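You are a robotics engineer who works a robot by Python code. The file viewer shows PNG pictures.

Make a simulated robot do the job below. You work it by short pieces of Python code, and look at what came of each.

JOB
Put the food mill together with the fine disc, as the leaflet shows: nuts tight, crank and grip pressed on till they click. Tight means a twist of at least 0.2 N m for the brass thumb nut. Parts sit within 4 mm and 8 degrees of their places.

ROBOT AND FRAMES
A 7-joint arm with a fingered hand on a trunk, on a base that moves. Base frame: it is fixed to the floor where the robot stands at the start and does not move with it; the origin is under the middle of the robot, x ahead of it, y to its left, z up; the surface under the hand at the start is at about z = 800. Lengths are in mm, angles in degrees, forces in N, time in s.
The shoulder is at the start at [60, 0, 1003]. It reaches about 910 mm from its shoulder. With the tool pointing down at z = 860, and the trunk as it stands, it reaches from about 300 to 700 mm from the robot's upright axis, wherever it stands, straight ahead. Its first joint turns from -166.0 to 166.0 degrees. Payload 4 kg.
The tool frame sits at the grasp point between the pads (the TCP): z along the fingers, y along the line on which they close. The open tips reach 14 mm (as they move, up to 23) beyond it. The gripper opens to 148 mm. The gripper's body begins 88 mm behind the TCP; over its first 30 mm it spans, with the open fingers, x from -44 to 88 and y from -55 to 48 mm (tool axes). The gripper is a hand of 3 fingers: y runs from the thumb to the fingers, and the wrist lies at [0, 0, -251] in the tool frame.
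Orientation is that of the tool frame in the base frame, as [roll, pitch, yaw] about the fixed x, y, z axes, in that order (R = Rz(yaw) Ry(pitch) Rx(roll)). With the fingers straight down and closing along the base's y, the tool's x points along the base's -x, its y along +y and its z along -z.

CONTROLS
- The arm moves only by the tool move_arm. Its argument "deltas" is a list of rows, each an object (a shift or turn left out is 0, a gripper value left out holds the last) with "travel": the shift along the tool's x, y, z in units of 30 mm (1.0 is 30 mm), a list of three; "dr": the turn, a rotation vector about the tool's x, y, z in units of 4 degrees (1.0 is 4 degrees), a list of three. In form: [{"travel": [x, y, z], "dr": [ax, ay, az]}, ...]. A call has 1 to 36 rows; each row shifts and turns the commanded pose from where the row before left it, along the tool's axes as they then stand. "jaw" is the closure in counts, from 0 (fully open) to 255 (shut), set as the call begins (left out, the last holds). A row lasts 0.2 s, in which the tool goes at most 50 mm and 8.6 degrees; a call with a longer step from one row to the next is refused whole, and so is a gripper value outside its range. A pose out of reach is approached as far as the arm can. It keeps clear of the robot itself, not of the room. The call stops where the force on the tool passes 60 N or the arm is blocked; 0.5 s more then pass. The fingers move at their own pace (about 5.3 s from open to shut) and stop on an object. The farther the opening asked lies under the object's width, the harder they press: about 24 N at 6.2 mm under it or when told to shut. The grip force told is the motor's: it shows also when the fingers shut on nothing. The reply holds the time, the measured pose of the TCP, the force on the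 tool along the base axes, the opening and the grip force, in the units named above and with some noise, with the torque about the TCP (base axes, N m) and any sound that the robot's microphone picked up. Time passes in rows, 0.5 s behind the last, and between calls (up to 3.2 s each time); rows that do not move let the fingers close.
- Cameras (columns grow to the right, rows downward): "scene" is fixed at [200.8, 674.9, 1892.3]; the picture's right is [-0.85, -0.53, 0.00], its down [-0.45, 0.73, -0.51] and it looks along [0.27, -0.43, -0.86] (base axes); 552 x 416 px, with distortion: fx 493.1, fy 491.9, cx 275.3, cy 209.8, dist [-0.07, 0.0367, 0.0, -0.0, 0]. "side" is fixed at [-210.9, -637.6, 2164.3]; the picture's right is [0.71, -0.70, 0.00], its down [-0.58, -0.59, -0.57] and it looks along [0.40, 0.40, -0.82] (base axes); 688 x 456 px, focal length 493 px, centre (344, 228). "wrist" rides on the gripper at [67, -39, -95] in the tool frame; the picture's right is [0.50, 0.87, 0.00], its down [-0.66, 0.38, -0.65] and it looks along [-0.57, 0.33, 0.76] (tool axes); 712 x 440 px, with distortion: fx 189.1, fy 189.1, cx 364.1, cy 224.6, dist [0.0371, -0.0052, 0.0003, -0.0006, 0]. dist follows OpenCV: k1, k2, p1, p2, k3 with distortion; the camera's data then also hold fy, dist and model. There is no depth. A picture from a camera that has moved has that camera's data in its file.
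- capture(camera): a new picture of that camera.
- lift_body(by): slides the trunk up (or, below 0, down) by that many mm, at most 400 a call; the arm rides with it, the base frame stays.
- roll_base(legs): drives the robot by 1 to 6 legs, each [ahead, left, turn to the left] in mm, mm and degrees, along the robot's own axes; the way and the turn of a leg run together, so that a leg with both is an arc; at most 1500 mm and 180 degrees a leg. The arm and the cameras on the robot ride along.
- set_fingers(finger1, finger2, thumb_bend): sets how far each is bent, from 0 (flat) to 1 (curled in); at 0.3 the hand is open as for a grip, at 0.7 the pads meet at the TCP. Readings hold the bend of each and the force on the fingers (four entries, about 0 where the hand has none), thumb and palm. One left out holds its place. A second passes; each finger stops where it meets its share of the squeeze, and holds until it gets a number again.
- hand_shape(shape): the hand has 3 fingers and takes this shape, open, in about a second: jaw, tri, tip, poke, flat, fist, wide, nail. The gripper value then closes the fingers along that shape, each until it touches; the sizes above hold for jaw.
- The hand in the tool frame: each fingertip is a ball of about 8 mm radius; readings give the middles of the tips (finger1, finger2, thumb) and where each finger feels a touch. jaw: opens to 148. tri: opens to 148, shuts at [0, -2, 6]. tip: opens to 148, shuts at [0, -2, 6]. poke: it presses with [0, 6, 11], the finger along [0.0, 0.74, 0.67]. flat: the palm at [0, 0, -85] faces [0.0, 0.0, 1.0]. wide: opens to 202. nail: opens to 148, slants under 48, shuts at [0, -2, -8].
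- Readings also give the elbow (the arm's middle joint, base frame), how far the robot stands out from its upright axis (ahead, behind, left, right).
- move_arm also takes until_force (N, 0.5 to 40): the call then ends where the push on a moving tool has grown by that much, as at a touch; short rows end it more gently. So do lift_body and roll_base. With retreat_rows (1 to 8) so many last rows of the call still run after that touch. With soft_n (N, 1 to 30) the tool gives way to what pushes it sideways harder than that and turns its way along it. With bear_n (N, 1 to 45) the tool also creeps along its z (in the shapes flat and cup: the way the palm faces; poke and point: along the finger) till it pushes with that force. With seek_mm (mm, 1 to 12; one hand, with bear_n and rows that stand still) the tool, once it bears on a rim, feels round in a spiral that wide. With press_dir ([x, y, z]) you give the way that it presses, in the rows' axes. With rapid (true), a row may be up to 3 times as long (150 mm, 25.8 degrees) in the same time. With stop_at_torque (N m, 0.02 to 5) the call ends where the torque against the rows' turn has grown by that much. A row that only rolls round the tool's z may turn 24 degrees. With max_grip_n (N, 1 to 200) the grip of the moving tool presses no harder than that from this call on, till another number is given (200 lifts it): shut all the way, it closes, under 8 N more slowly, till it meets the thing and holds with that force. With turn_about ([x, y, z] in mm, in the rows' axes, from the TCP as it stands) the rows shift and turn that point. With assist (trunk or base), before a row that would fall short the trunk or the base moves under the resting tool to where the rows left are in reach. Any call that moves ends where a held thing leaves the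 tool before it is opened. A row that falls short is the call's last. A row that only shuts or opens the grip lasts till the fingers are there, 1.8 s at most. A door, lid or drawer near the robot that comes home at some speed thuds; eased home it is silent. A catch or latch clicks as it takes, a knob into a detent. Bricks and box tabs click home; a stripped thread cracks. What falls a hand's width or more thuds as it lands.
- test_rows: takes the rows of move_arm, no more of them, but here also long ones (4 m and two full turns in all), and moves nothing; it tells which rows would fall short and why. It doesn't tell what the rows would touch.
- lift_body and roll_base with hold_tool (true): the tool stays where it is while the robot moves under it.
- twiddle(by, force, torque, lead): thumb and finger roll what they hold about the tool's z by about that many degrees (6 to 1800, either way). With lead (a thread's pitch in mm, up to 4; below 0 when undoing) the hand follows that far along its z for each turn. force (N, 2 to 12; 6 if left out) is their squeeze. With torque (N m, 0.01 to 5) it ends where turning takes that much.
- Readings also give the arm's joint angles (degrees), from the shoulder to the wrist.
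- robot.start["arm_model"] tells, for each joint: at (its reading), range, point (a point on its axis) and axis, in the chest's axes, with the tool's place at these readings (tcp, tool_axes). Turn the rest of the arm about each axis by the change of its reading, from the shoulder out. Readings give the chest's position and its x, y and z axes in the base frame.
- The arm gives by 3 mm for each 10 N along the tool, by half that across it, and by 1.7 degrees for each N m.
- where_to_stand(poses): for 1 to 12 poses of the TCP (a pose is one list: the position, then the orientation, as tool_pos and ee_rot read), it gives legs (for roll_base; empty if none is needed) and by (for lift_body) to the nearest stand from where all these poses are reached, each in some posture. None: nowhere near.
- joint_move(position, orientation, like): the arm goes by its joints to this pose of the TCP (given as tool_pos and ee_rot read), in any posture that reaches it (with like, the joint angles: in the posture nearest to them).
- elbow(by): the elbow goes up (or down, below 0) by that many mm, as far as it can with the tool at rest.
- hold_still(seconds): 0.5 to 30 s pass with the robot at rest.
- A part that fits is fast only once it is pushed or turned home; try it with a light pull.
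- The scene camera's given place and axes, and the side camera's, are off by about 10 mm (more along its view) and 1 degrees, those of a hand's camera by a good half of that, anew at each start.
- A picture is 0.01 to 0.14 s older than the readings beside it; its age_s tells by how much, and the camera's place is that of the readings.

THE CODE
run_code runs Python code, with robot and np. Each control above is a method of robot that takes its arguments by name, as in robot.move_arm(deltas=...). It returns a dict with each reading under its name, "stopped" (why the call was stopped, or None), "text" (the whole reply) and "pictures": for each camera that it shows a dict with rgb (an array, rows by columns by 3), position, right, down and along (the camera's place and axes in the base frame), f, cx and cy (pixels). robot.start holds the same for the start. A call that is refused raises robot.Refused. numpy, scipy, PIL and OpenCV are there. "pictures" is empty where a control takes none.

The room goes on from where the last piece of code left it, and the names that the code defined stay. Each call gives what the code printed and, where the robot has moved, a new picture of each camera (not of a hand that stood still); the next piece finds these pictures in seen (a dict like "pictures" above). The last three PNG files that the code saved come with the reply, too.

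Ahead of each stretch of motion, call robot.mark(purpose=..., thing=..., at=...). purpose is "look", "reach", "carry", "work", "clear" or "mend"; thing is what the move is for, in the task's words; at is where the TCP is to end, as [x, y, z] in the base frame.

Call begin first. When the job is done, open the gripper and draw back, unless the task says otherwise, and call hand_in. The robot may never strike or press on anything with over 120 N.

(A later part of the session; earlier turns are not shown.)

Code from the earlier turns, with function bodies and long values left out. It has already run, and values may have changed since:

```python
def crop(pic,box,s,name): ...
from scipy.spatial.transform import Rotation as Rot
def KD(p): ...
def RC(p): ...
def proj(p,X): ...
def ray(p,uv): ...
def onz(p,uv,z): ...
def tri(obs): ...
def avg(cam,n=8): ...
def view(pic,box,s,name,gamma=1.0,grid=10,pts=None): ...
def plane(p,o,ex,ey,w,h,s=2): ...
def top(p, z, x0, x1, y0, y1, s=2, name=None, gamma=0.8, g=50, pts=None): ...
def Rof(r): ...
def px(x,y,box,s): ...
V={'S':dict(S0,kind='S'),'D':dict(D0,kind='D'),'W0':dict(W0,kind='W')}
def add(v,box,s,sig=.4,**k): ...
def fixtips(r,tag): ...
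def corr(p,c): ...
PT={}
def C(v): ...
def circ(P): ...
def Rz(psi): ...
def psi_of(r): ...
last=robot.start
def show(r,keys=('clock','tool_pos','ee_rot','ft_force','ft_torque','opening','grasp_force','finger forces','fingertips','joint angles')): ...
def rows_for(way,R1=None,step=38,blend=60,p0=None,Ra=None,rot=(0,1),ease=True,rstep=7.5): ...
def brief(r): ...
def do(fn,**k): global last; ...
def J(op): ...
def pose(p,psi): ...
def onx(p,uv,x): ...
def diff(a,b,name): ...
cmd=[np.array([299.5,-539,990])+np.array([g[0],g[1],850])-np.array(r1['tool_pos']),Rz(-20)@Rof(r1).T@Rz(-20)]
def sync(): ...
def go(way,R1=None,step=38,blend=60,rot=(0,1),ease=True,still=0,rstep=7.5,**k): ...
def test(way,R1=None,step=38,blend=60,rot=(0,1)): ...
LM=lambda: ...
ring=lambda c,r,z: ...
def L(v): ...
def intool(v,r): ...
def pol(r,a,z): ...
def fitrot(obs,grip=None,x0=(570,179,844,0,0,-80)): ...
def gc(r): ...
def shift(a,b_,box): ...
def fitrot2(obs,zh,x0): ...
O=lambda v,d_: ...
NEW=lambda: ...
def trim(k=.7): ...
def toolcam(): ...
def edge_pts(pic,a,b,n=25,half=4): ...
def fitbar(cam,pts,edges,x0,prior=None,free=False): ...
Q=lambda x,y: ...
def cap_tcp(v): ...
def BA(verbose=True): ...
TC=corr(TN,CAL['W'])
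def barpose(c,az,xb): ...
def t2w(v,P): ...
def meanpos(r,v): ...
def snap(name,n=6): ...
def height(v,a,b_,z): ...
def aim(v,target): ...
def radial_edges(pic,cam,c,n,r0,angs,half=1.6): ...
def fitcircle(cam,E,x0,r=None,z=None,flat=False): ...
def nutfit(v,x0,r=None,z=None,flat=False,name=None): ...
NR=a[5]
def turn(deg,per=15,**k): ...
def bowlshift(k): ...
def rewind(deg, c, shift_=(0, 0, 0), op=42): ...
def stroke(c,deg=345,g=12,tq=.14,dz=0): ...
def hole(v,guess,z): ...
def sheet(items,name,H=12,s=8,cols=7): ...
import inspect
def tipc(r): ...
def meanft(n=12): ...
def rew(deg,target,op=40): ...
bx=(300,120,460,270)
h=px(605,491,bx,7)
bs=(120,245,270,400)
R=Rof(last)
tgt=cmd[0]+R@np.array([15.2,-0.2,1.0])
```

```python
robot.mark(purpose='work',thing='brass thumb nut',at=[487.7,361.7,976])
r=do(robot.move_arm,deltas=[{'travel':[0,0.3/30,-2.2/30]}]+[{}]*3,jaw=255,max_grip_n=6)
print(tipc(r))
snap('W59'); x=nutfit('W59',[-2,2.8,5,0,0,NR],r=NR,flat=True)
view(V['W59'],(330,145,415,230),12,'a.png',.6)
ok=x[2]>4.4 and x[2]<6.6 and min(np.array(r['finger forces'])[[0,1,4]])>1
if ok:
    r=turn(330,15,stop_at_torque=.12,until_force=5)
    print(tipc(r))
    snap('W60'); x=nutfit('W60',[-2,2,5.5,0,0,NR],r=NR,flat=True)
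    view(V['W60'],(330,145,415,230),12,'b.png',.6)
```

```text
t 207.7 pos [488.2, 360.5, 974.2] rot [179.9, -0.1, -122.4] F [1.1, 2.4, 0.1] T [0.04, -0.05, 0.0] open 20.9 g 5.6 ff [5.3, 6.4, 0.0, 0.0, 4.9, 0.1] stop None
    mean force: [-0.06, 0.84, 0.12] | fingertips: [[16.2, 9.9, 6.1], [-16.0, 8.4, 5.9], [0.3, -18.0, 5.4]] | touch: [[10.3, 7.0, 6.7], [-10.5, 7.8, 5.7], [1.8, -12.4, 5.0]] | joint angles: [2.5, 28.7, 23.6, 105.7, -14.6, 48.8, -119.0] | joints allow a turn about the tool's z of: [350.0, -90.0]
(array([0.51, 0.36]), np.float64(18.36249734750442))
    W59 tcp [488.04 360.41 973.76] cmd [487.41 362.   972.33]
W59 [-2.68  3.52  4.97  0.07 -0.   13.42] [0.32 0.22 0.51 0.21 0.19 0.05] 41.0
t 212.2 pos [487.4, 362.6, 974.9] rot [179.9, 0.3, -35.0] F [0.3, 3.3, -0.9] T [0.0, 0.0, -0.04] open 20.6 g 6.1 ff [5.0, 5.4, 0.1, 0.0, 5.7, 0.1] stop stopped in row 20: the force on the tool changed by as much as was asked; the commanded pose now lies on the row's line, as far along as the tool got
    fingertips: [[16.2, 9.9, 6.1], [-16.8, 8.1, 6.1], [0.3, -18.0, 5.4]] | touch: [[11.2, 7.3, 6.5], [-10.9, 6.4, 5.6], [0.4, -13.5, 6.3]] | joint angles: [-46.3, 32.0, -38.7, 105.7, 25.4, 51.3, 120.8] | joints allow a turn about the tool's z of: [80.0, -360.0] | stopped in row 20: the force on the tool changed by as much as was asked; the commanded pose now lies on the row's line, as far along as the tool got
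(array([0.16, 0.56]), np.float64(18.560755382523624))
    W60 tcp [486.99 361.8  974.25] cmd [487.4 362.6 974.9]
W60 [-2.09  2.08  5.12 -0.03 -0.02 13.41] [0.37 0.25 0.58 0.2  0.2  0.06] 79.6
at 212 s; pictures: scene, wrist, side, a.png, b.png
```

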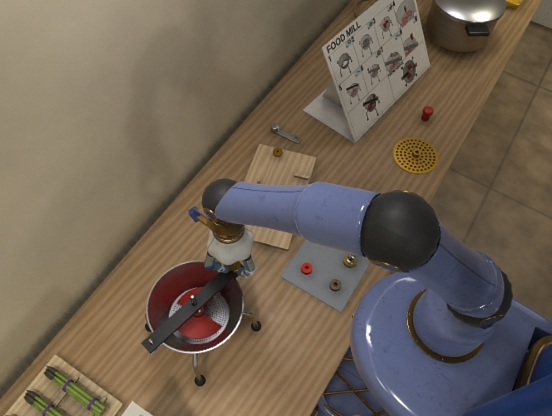

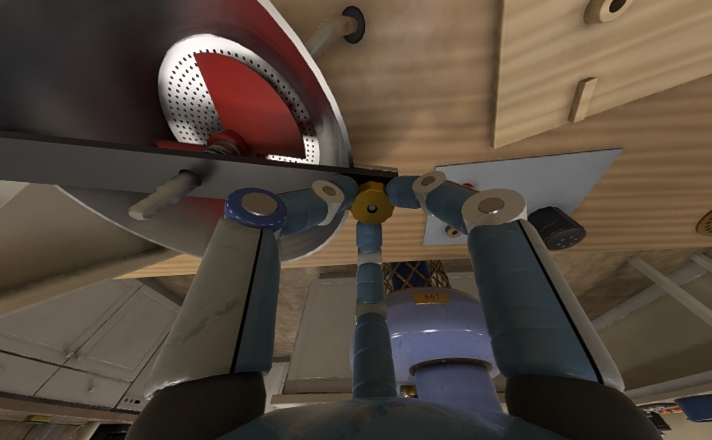

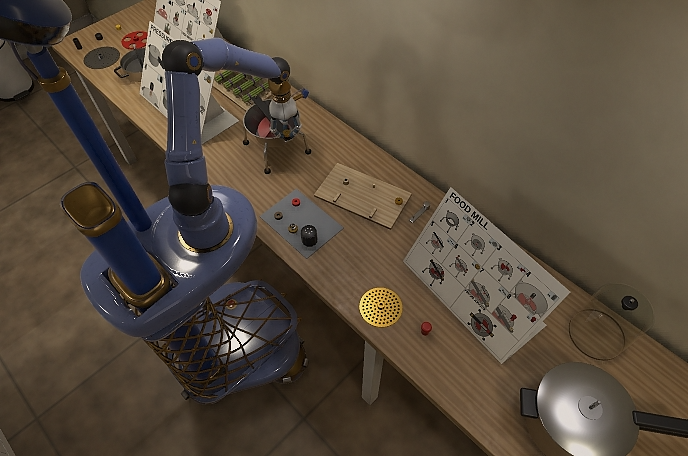

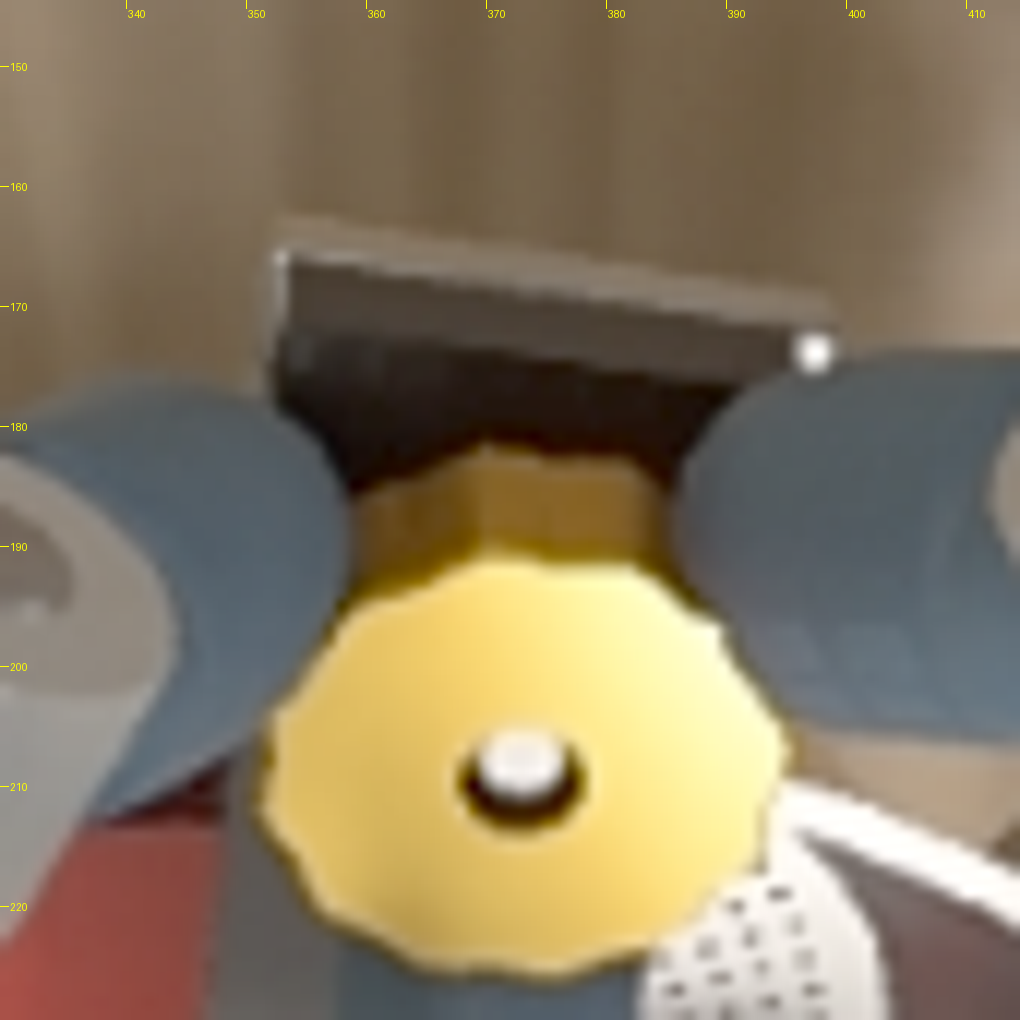

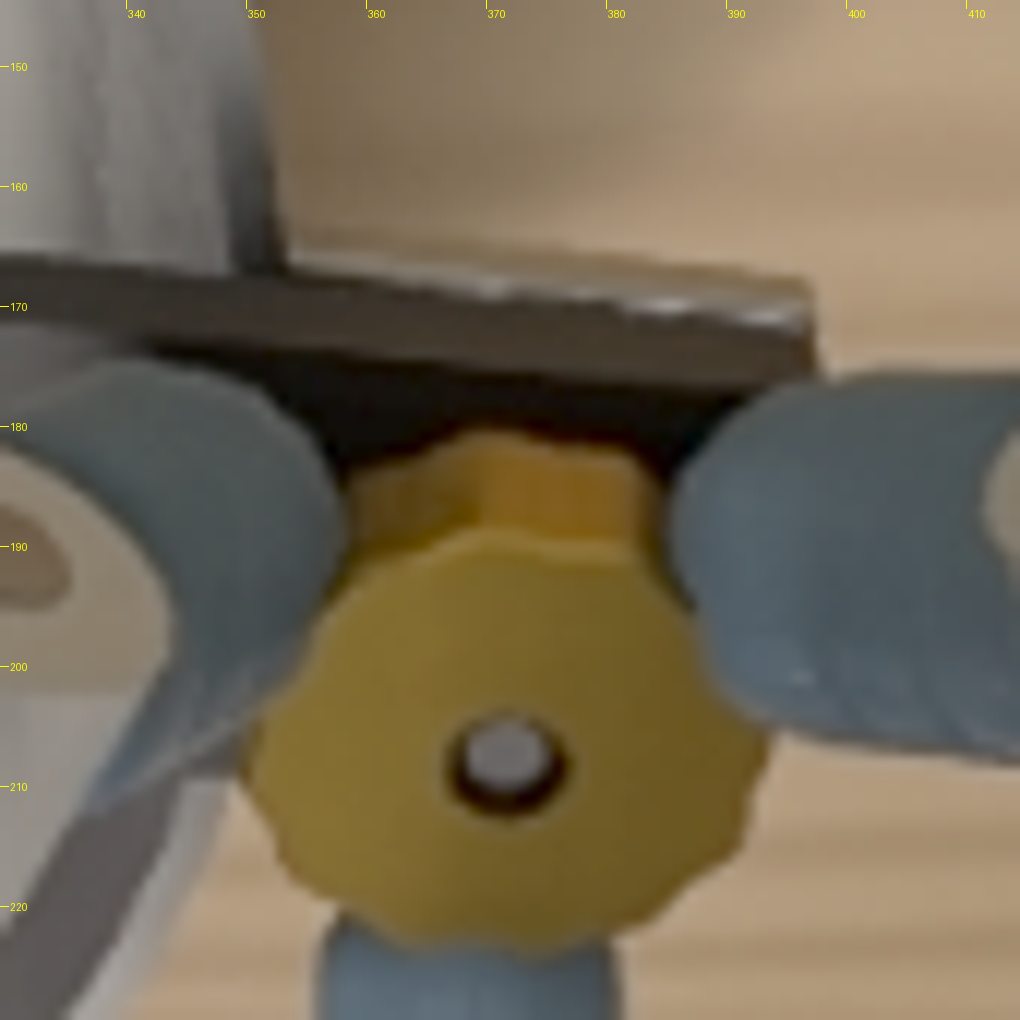

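```python
def turn2(deg,d=(0,0,0),per=15,k_in=2,**k):
    # roll about tool z; the base-frame shift d is made in the first k_in rows
    n=int(np.ceil(abs(deg)/per)); R=Rof(last); rows=[]; k_in=min(k_in,n)
    for i in range(n):
        Ri=R@Rot.from_rotvec([0,0,np.radians(deg)*i/n]).as_matrix()
        rows.append({'dr':[0,0,deg/n/4],'travel':(Ri.T@np.array(d,float)/k_in/30*(i<k_in)).tolist()})
    r=do(robot.move_arm,deltas=rows,**k); sync(); return r
r=turn2(68,(0,1.5,0),12,stop_at_torque=.12,until_force=6)
snap('W61'); x=nutfit('W61',[-2,2,5.5,0,0,NR],r=NR,flat=True)
view(V['W61'],(330,145,415,230),12,'b.png',.6)
```

```text
t 213.8 pos [487.7, 363.5, 974.0] rot [179.6, 0.1, -103.4] F [4.9, -0.7, 0.1] T [-0.04, -0.07, 0.02] open 20.7 g 6.0 ff [5.3, 4.1, 0.0, 0.1, 7.3, 0.1] stop None
    fingertips: [[17.4, 9.3, 6.1], [-15.8, 8.1, 6.5], [0.1, -19.2, 6.0]] | touch: [[11.8, 5.9, 5.9], [-10.7, 6.6, 6.0], [2.3, -12.9, 5.7]] | joint angles: [-62.3, 44.5, -64.1, 105.8, 46.4, 61.1, 173.1] | joints allow a turn about the tool's z of: [10.0, -360.0]
    W61 tcp [487.2  362.89 973.74] cmd [487.7 363.5 974. ]
W61 [-1.95  2.37  6.57 -0.11  0.19 13.41] [0.34 0.23 0.55 0.23 0.3  0.06] 69.0
at 214 s; pictures: scene, wrist, side, b.png
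```

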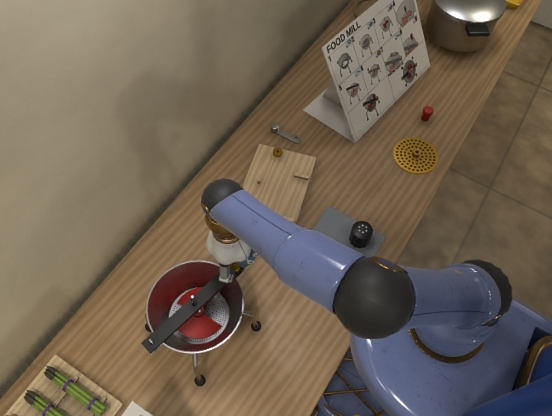

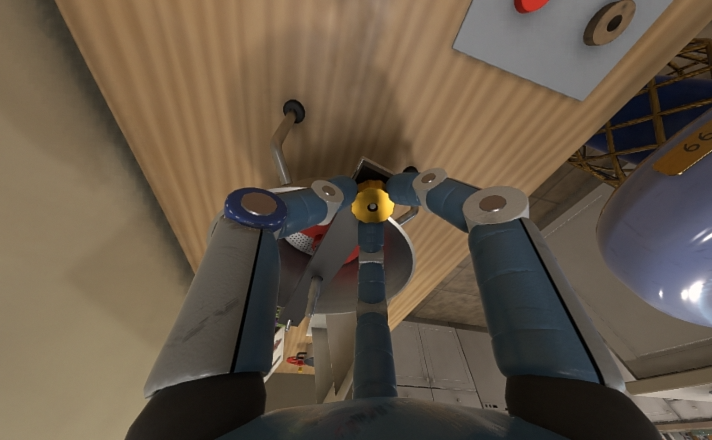

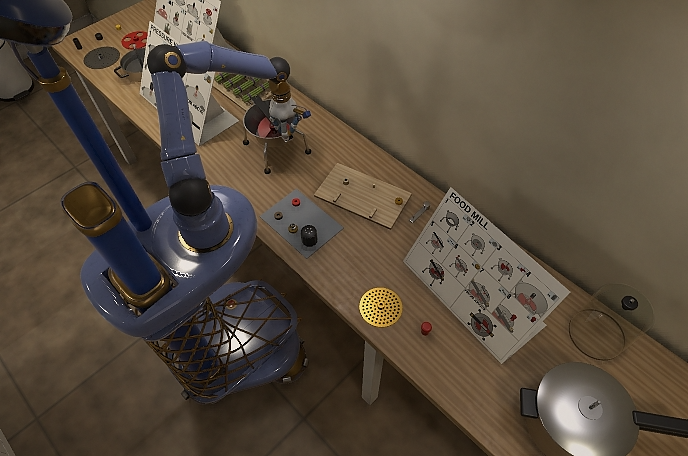

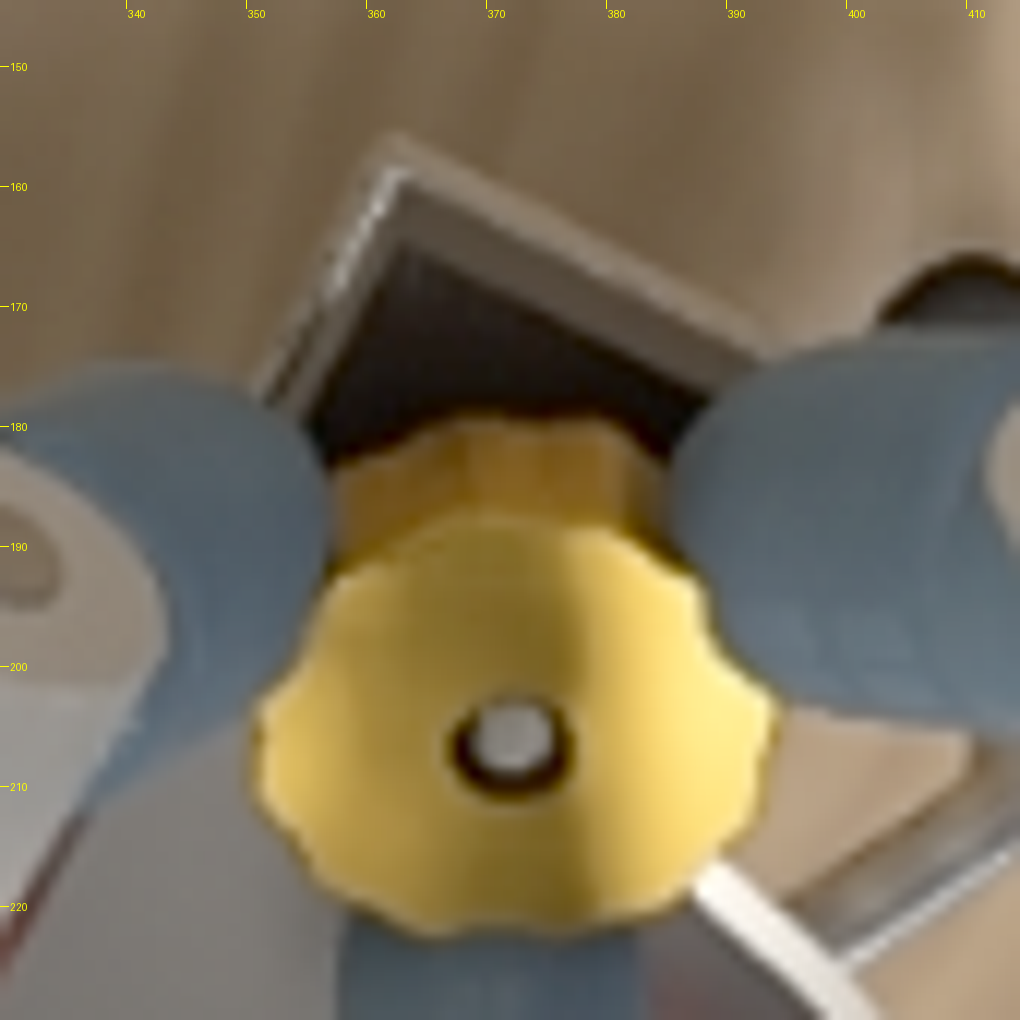

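```python
def rew(deg,op=46,up=2.5,dz=0,per=21):
    r=do(robot.move_arm,deltas=[{}]*3,jaw=J(op))
    if max(r['finger forces'])>.6: r=do(robot.move_arm,deltas=[{}]*2,jaw=J(op))
    assert max(r['finger forces'])<1.0
    n=int(np.ceil(deg/per)); rows=[{'dr':[0,0,-deg/n/4],'travel':[0,0,(-up if i==0 else up+dz if i==n-1 else 0)/30]} for i in range(n)]
    r=do(robot.move_arm,deltas=rows,until_force=4); sync(); return r
r=rew(330)
snap('W62'); x=nutfit('W62',[-2,2.5,5.5,0,0,NR],r=NR,flat=True)
view(V['W62'],(330,145,415,230),12,'b.png',.6)
```

```text
t 215.6 pos [487.2, 363.7, 974.1] rot [179.5, 0.2, -103.2] F [0.2, 0.2, 1.2] T [0.01, 0.0, 0.01] open 45.0 g 0.0 ff [0.0, 0.0, 0.1, 0.0, 0.1, 0.0] stop None
    mean force: [0.93, -0.03, -0.48] | fingertips: [[26.5, 14.9, 5.2], [-26.7, 15.7, 5.8], [0.3, -30.7, 6.4]] | joint angles: [-62.2, 44.5, -63.9, 105.6, 46.4, 61.3, 172.9] | joints allow a turn about the tool's z of: [10.0, -360.0]
Traceback (most recent call last):
  File "code94", line 7, in <module>
    r=rew(330)
  File "code94", line 6, in rew
    r=do(robot.move_arm,deltas=rows,until_force=4); sync(); return r
  File "code9", line 35, in do
    r=fn(**k); last=r; brief(r); return r
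Refused: row 1 steps farther than a row can; nothing moved
at 216 s; pictures: scene, wrist, side
```

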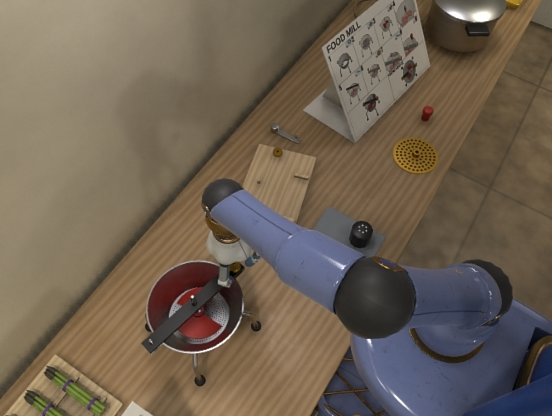

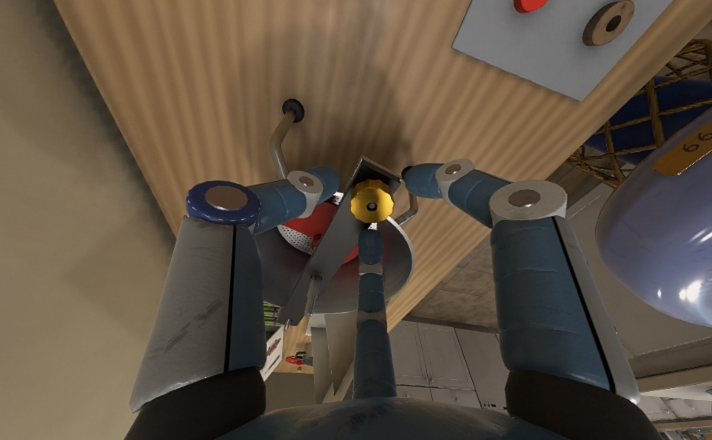

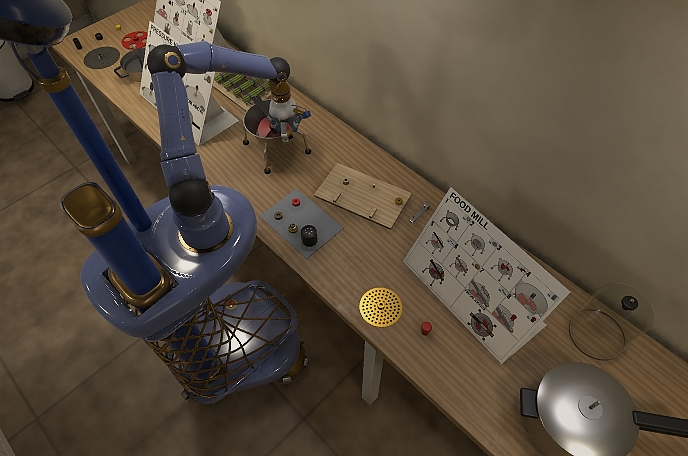

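```python
def opn(op=46):
    r=do(robot.move_arm,deltas=[{}]*3,jaw=J(op))
    if max(r['finger forces'])>.6: r=do(robot.move_arm,deltas=[{}]*2,jaw=J(op))
    assert max(r['finger forces'])<1.0
def rew(deg,up=1.5,per=21):
    n=int(np.ceil((deg-8)/per)); rows=[{'dr':[0,0,-2],'travel':[0,0,-up/30]}]+[{'dr':[0,0,-(deg-8)/n/4]}]*n
    r=do(robot.move_arm,deltas=rows,until_force=4); sync(); return r
r=rew(330)
snap('W62'); x=nutfit('W62',[-2,2.5,7,0,0,NR],r=NR,flat=True)
view(V['W62'],(330,145,415,230),12,'b.png',.6,pts=proj(TC,x[:3]))
```

```text
t 219.5 pos [487.4, 362.6, 976.1] rot [179.4, -0.2, -132.8] F [0.2, 1.2, 0.2] T [-0.03, -0.01, 0.0] open 45.0 g 0.1 ff [0.0, 0.0, 0.0, 0.1, 0.1, 0.1] stop None
    fingertips: [[26.6, 15.9, 5.4], [-26.7, 15.7, 5.8], [0.3, -30.7, 6.4]] | joint angles: [-9.0, 26.9, 8.9, 105.4, -4.8, 48.5, -116.7] | joints allow a turn about the tool's z of: [340.0, -100.0]
    W62 tcp [487.3  361.81 976.34] cmd [487.4 362.6 976.1]
W62 [-1.91  1.59  7.01  0.25 -0.2  13.42] [0.33 0.22 0.55 0.36 0.31 0.05] 40.2
at 219 s; pictures: scene, wrist, side, b.png
```

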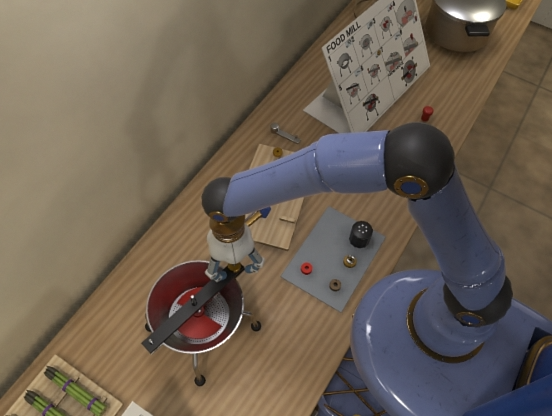

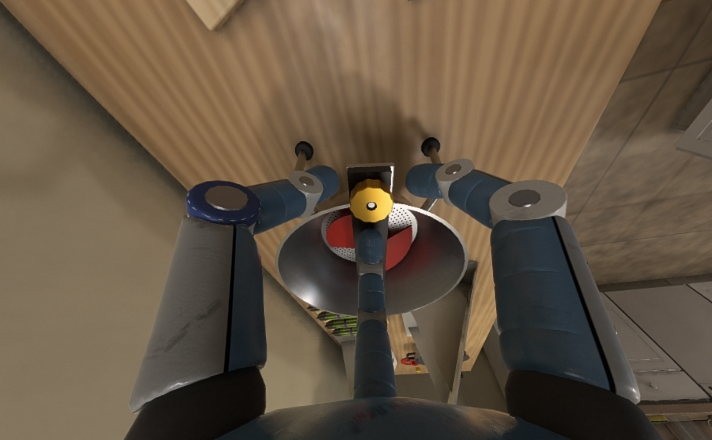

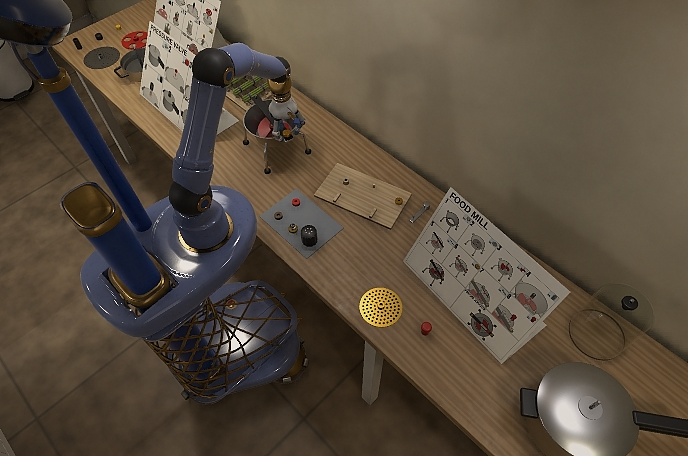

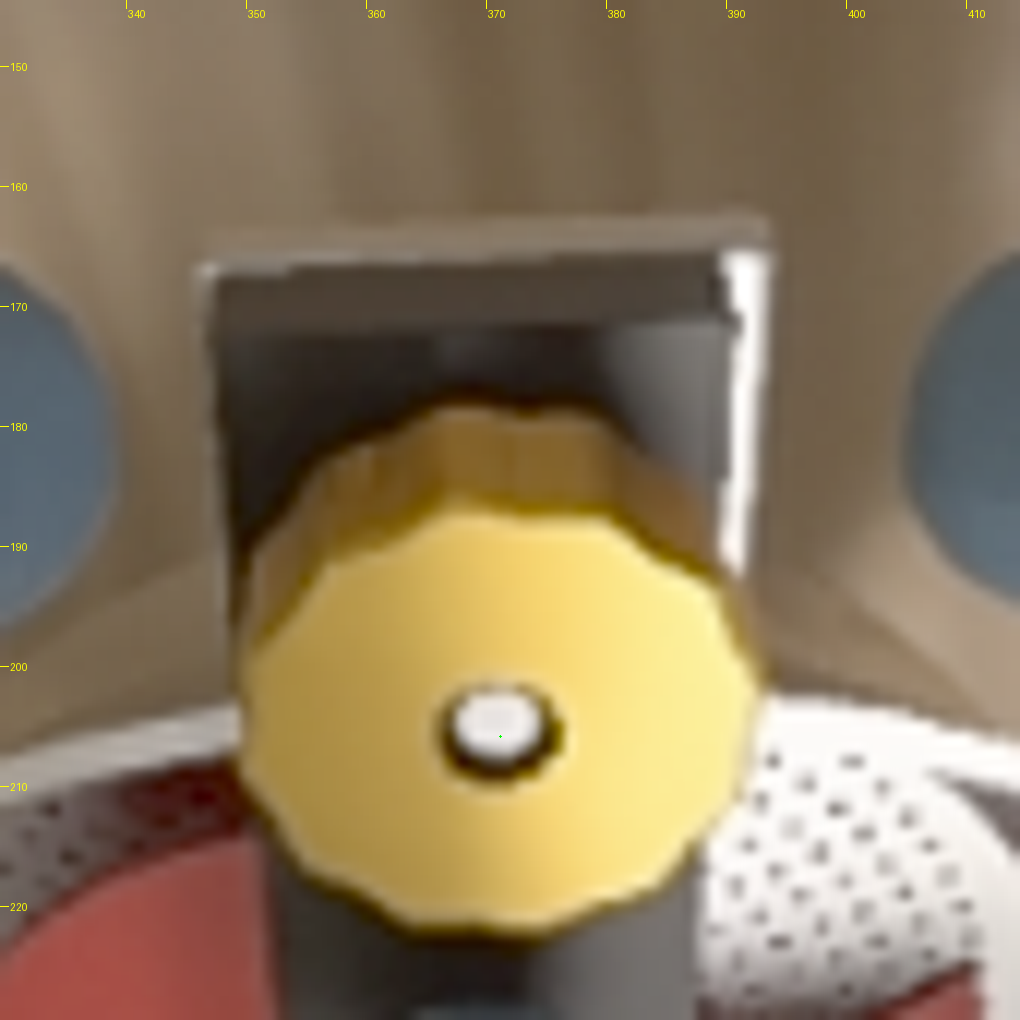

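```python
r=do(robot.move_arm,deltas=[{'travel':[0.4/30,-0.9/30,2.0/30]}]+[{}]*4,jaw=255,max_grip_n=7)
print(tipc(r))
snap('W63'); x=nutfit('W63',[-2.3,2.6,5,0,0,NR],r=NR,flat=True)
ok=x[2]>4.4 and x[2]<6.3 and min(np.array(r['finger forces'])[[0,1,4]])>1
if ok:
    r=turn(320,14,stop_at_torque=.12,until_force=7)
    print(tipc(r))
    snap('W64'); x=nutfit('W64',[-2,2,5.5,0,0,NR],r=NR,flat=True)
    view(V['W64'],(330,145,415,230),12,'b.png',.6)
```

```text
t 220.9 pos [487.6, 360.5, 975.5] rot [179.4, -0.2, -133.2] F [0.0, 0.5, 0.6] T [0.06, -0.01, -0.01] open 20.5 g 5.3 ff [4.4, 5.2, 0.0, 0.1, 4.2, 0.0] stop None
    mean force: [0.06, 0.39, 0.4] | fingertips: [[16.5, 9.7, 6.3], [-16.6, 10.0, 6.1], [-0.5, -17.7, 6.2]] | touch: [[12.8, 5.4, 6.5], [-12.4, 7.2, 6.3], [0.0, -12.7, 5.6]] | joint angles: [-9.0, 27.1, 8.8, 105.4, -4.7, 48.3, -116.6] | joints allow a turn about the tool's z of: [340.0, -100.0]
(array([-0.13,  1.04]), np.float64(18.747699297423562))
    W63 tcp [487.23 360.28 975.2 ] cmd [487.4 362.6 976.1]
W63 [-2.85  3.22  6.6   0.09 -0.06 13.42] [0.33 0.23 0.54 0.22 0.21 0.05] 62.1
at 221 s; pictures: scene, wrist, side
```

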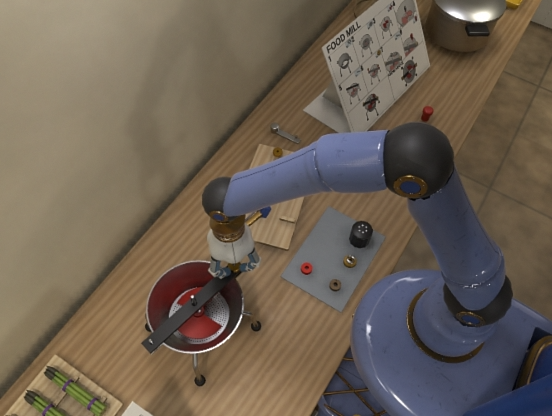

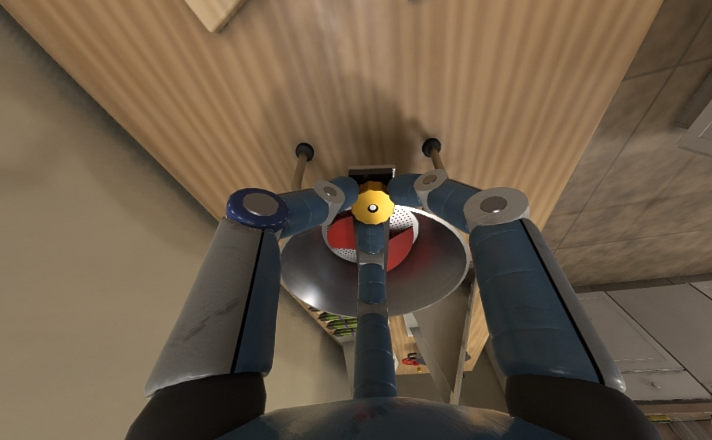

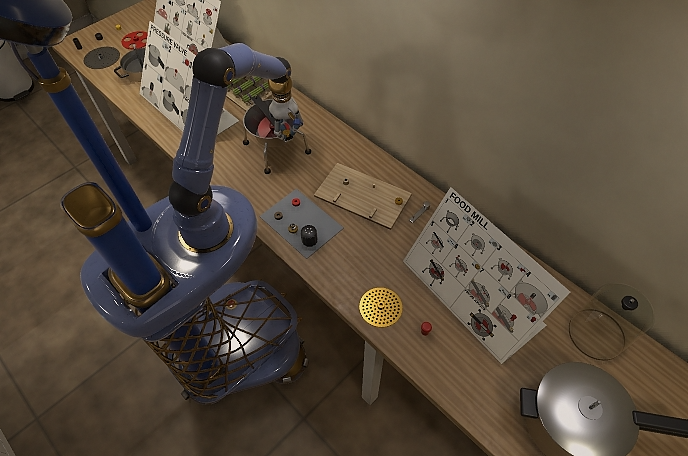

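```python
r=turn2(320,(0,0,-1.4),14,k_in=6,stop_at_torque=.12,until_force=7)
print(tipc(r))
snap('W64'); x=nutfit('W64',[-2,2,5.5,0,0,NR],r=NR,flat=True)
view(V['W64'],(330,145,415,230),12,'b.png',.6)
```

```text
t 225.1 pos [488.3, 362.7, 973.7] rot [-179.7, 0.2, -0.4] F [1.5, 0.4, 1.0] T [-0.02, -0.02, 0.15] open 21.6 g 6.5 ff [6.7, 8.2, 0.0, 0.0, 5.5, 0.0] stop stopped in row 17: the torque grew by the amount asked; the commanded pose is now the measured one
    fingertips: [[16.5, 7.4, 5.8], [-16.6, 10.0, 6.1], [0.0, -17.3, 5.1]] | touch: [[9.3, 7.1, 6.2], [-11.7, 7.1, 5.9], [-1.3, -11.6, 4.8]] | joint angles: [-49.0, 33.6, -42.7, 105.5, 28.7, 52.3, 83.6] | joints allow a turn about the tool's z of: [110.0, -330.0] | stopped in row 17: the torque grew by the amount asked; the commanded pose is now the measured one
(array([-0.65,  1.  ]), np.float64(18.31036132115839))
    W64 tcp [487.99 362.01 973.53] cmd [488.3 362.7 973.7]
W64 [-2.74  2.05  4.51 -0.03 -0.09 13.4 ] [0.42 0.29 0.64 0.2  0.22 0.07] 108.0
at 225 s; pictures: scene, wrist, side, b.png
```

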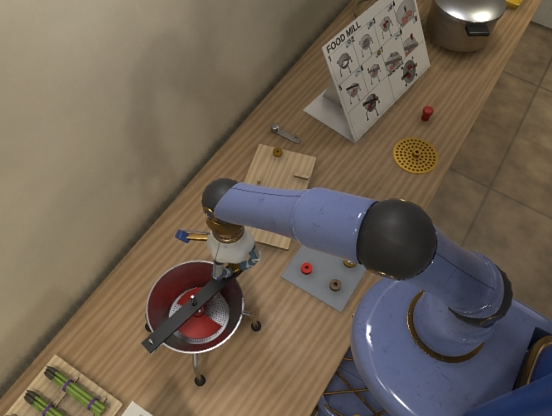

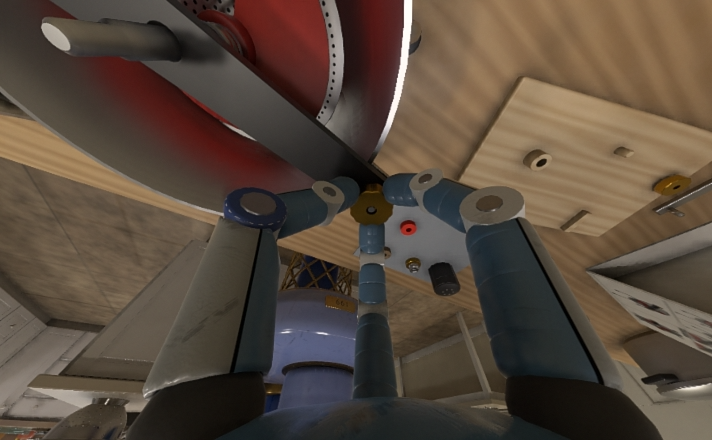

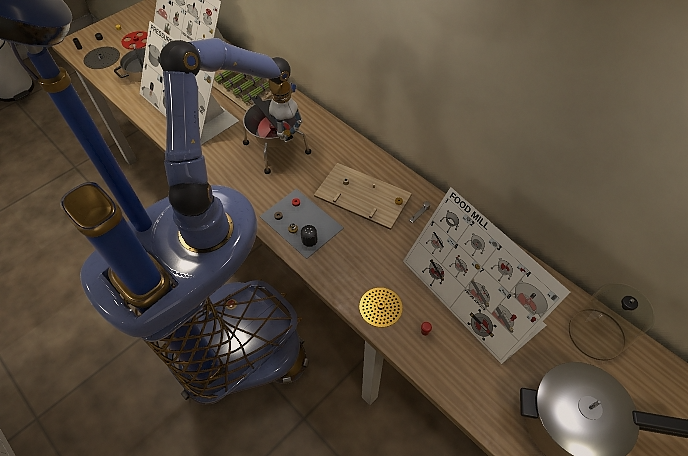

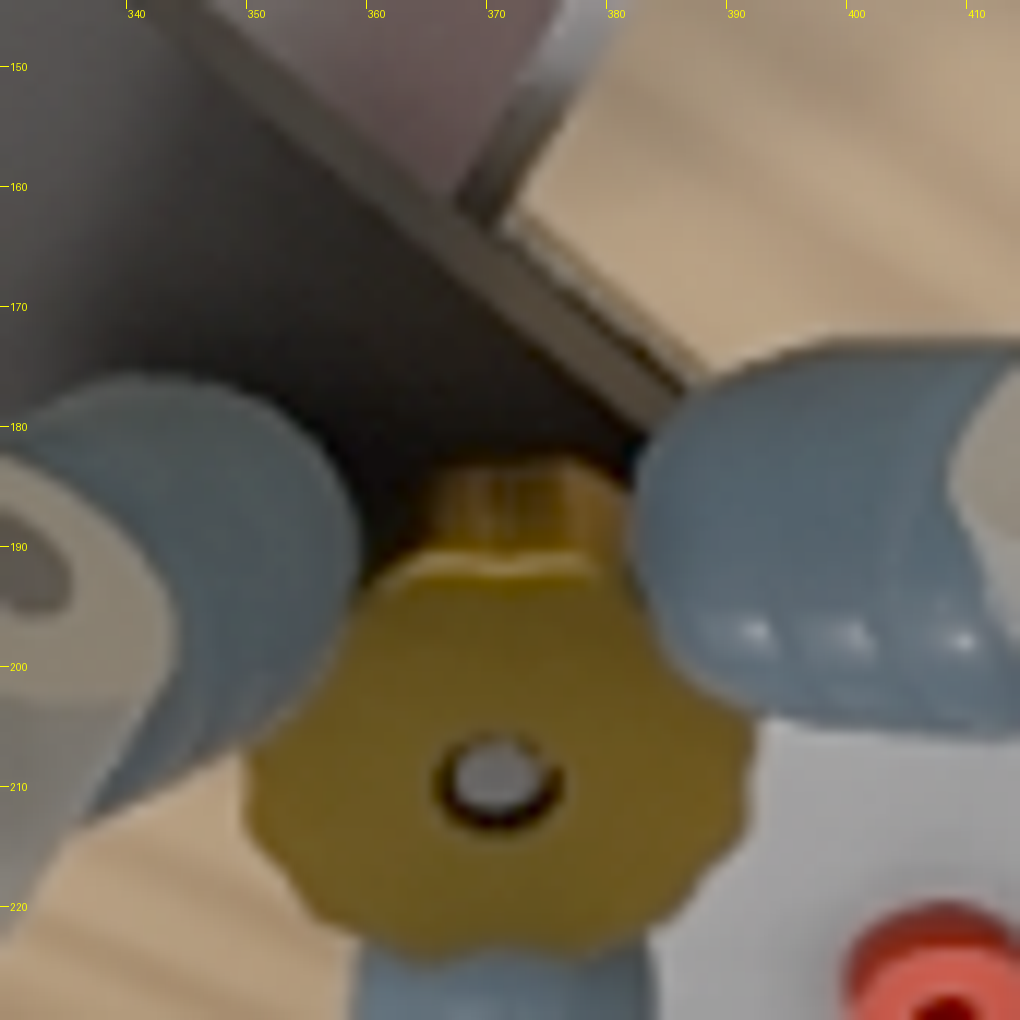

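```python
r=do(robot.move_arm,deltas=[{}]*2+[{'dr':[0,0,2.5/4]}]*20,jaw=255,max_grip_n=16,stop_at_torque=.18); sync()
snap('W65')
view(V['W65'],(330,145,415,230),12,'b.png',.6)
```

```text
t 229.2 pos [489.4, 362.4, 973.3] rot [-179.8, 0.4, -20.5] F [2.1, 0.4, 0.8] T [-0.02, 0.0, 0.32] open 20.3 g 15.6 ff [14.8, 18.8, 0.1, 0.1, 13.4, 0.0] stop stopped in row 11: the torque grew by the amount asked; the commanded pose is now the measured one
    fingertips: [[14.8, 8.0, 5.8], [-16.6, 10.0, 6.1], [1.3, -15.5, 5.3]] | touch: [[10.3, 7.8, 6.3], [-13.4, 7.0, 5.6], [-0.6, -10.8, 5.1]] | joint angles: [-51.7, 35.4, -46.8, 105.2, 32.0, 53.7, 101.0] | joints allow a turn about the tool's z of: [90.0, -350.0] | stopped in row 11: the torque grew by the amount asked; the commanded pose is now the measured one
    W65 tcp [489.16 361.48 972.94] cmd [489.4 362.4 973.3]
at 229 s; pictures: scene, wrist, side, b.png
```

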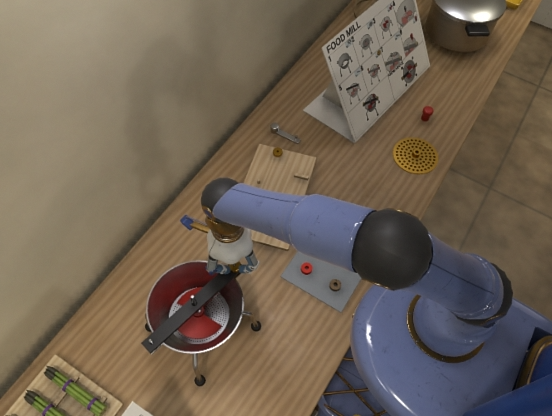

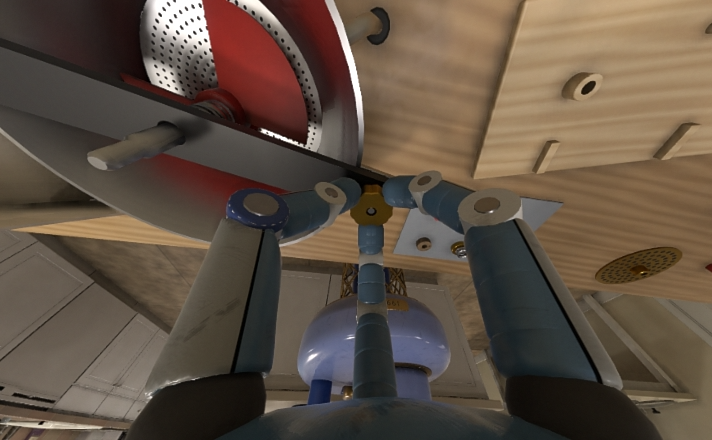

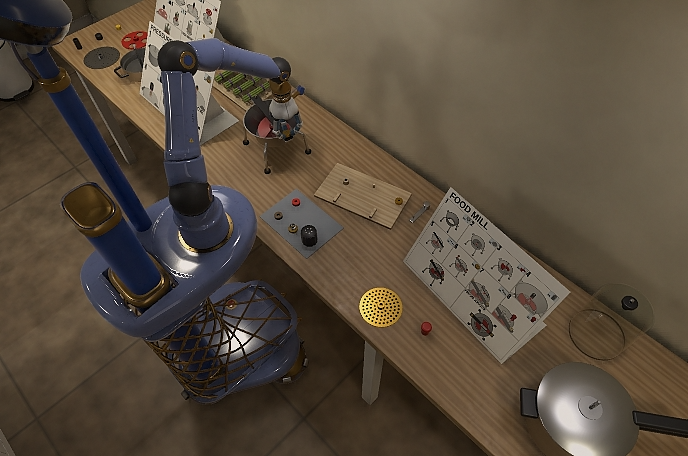

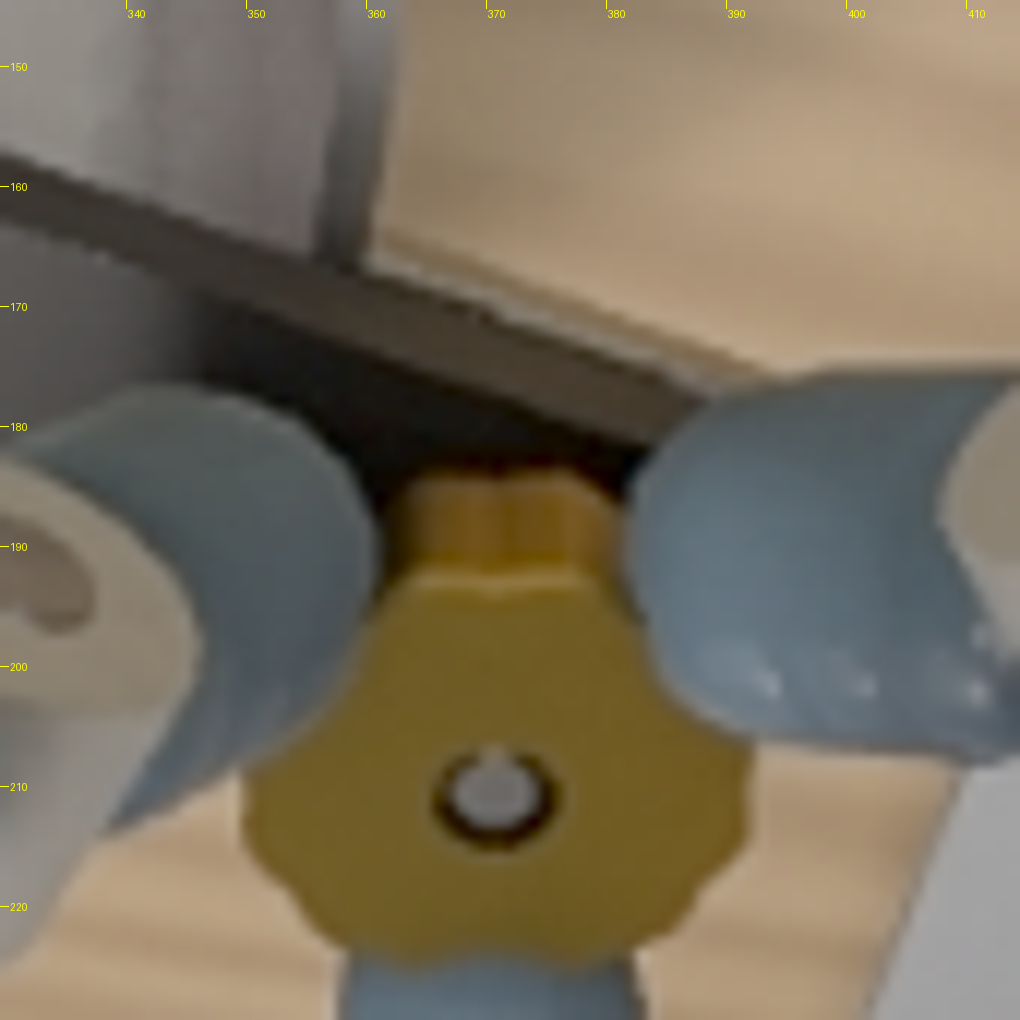

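```python
V['S22']=dict(avg('scene'),kind='S'); V['D16']=dict(avg('side'),kind='D')
FAR=np.array([533.4,581.4,968.7]); SH=np.array([510,471.4,993.5]); LC=np.array([455,686,1066.])
view(V['D16'],(130,0,330,180),5.5,'a.png',.8,grid=20,pts=proj(C('D'),[FAR,SH,LC]))
view(V['W58'],(290,280,420,400),8,'b.png',.7,pts=proj(L('W58'),[FAR,SH,LC]))
view(V['S22'],(240,110,320,190),12,'c.png',.8,pts=proj(C('S'),[PT['n1'],PT['cpin'],PT['crk']]))
print(psi_of(last))
```

```text
159.5
at 229 s; pictures: a.png, b.png, c.png
```

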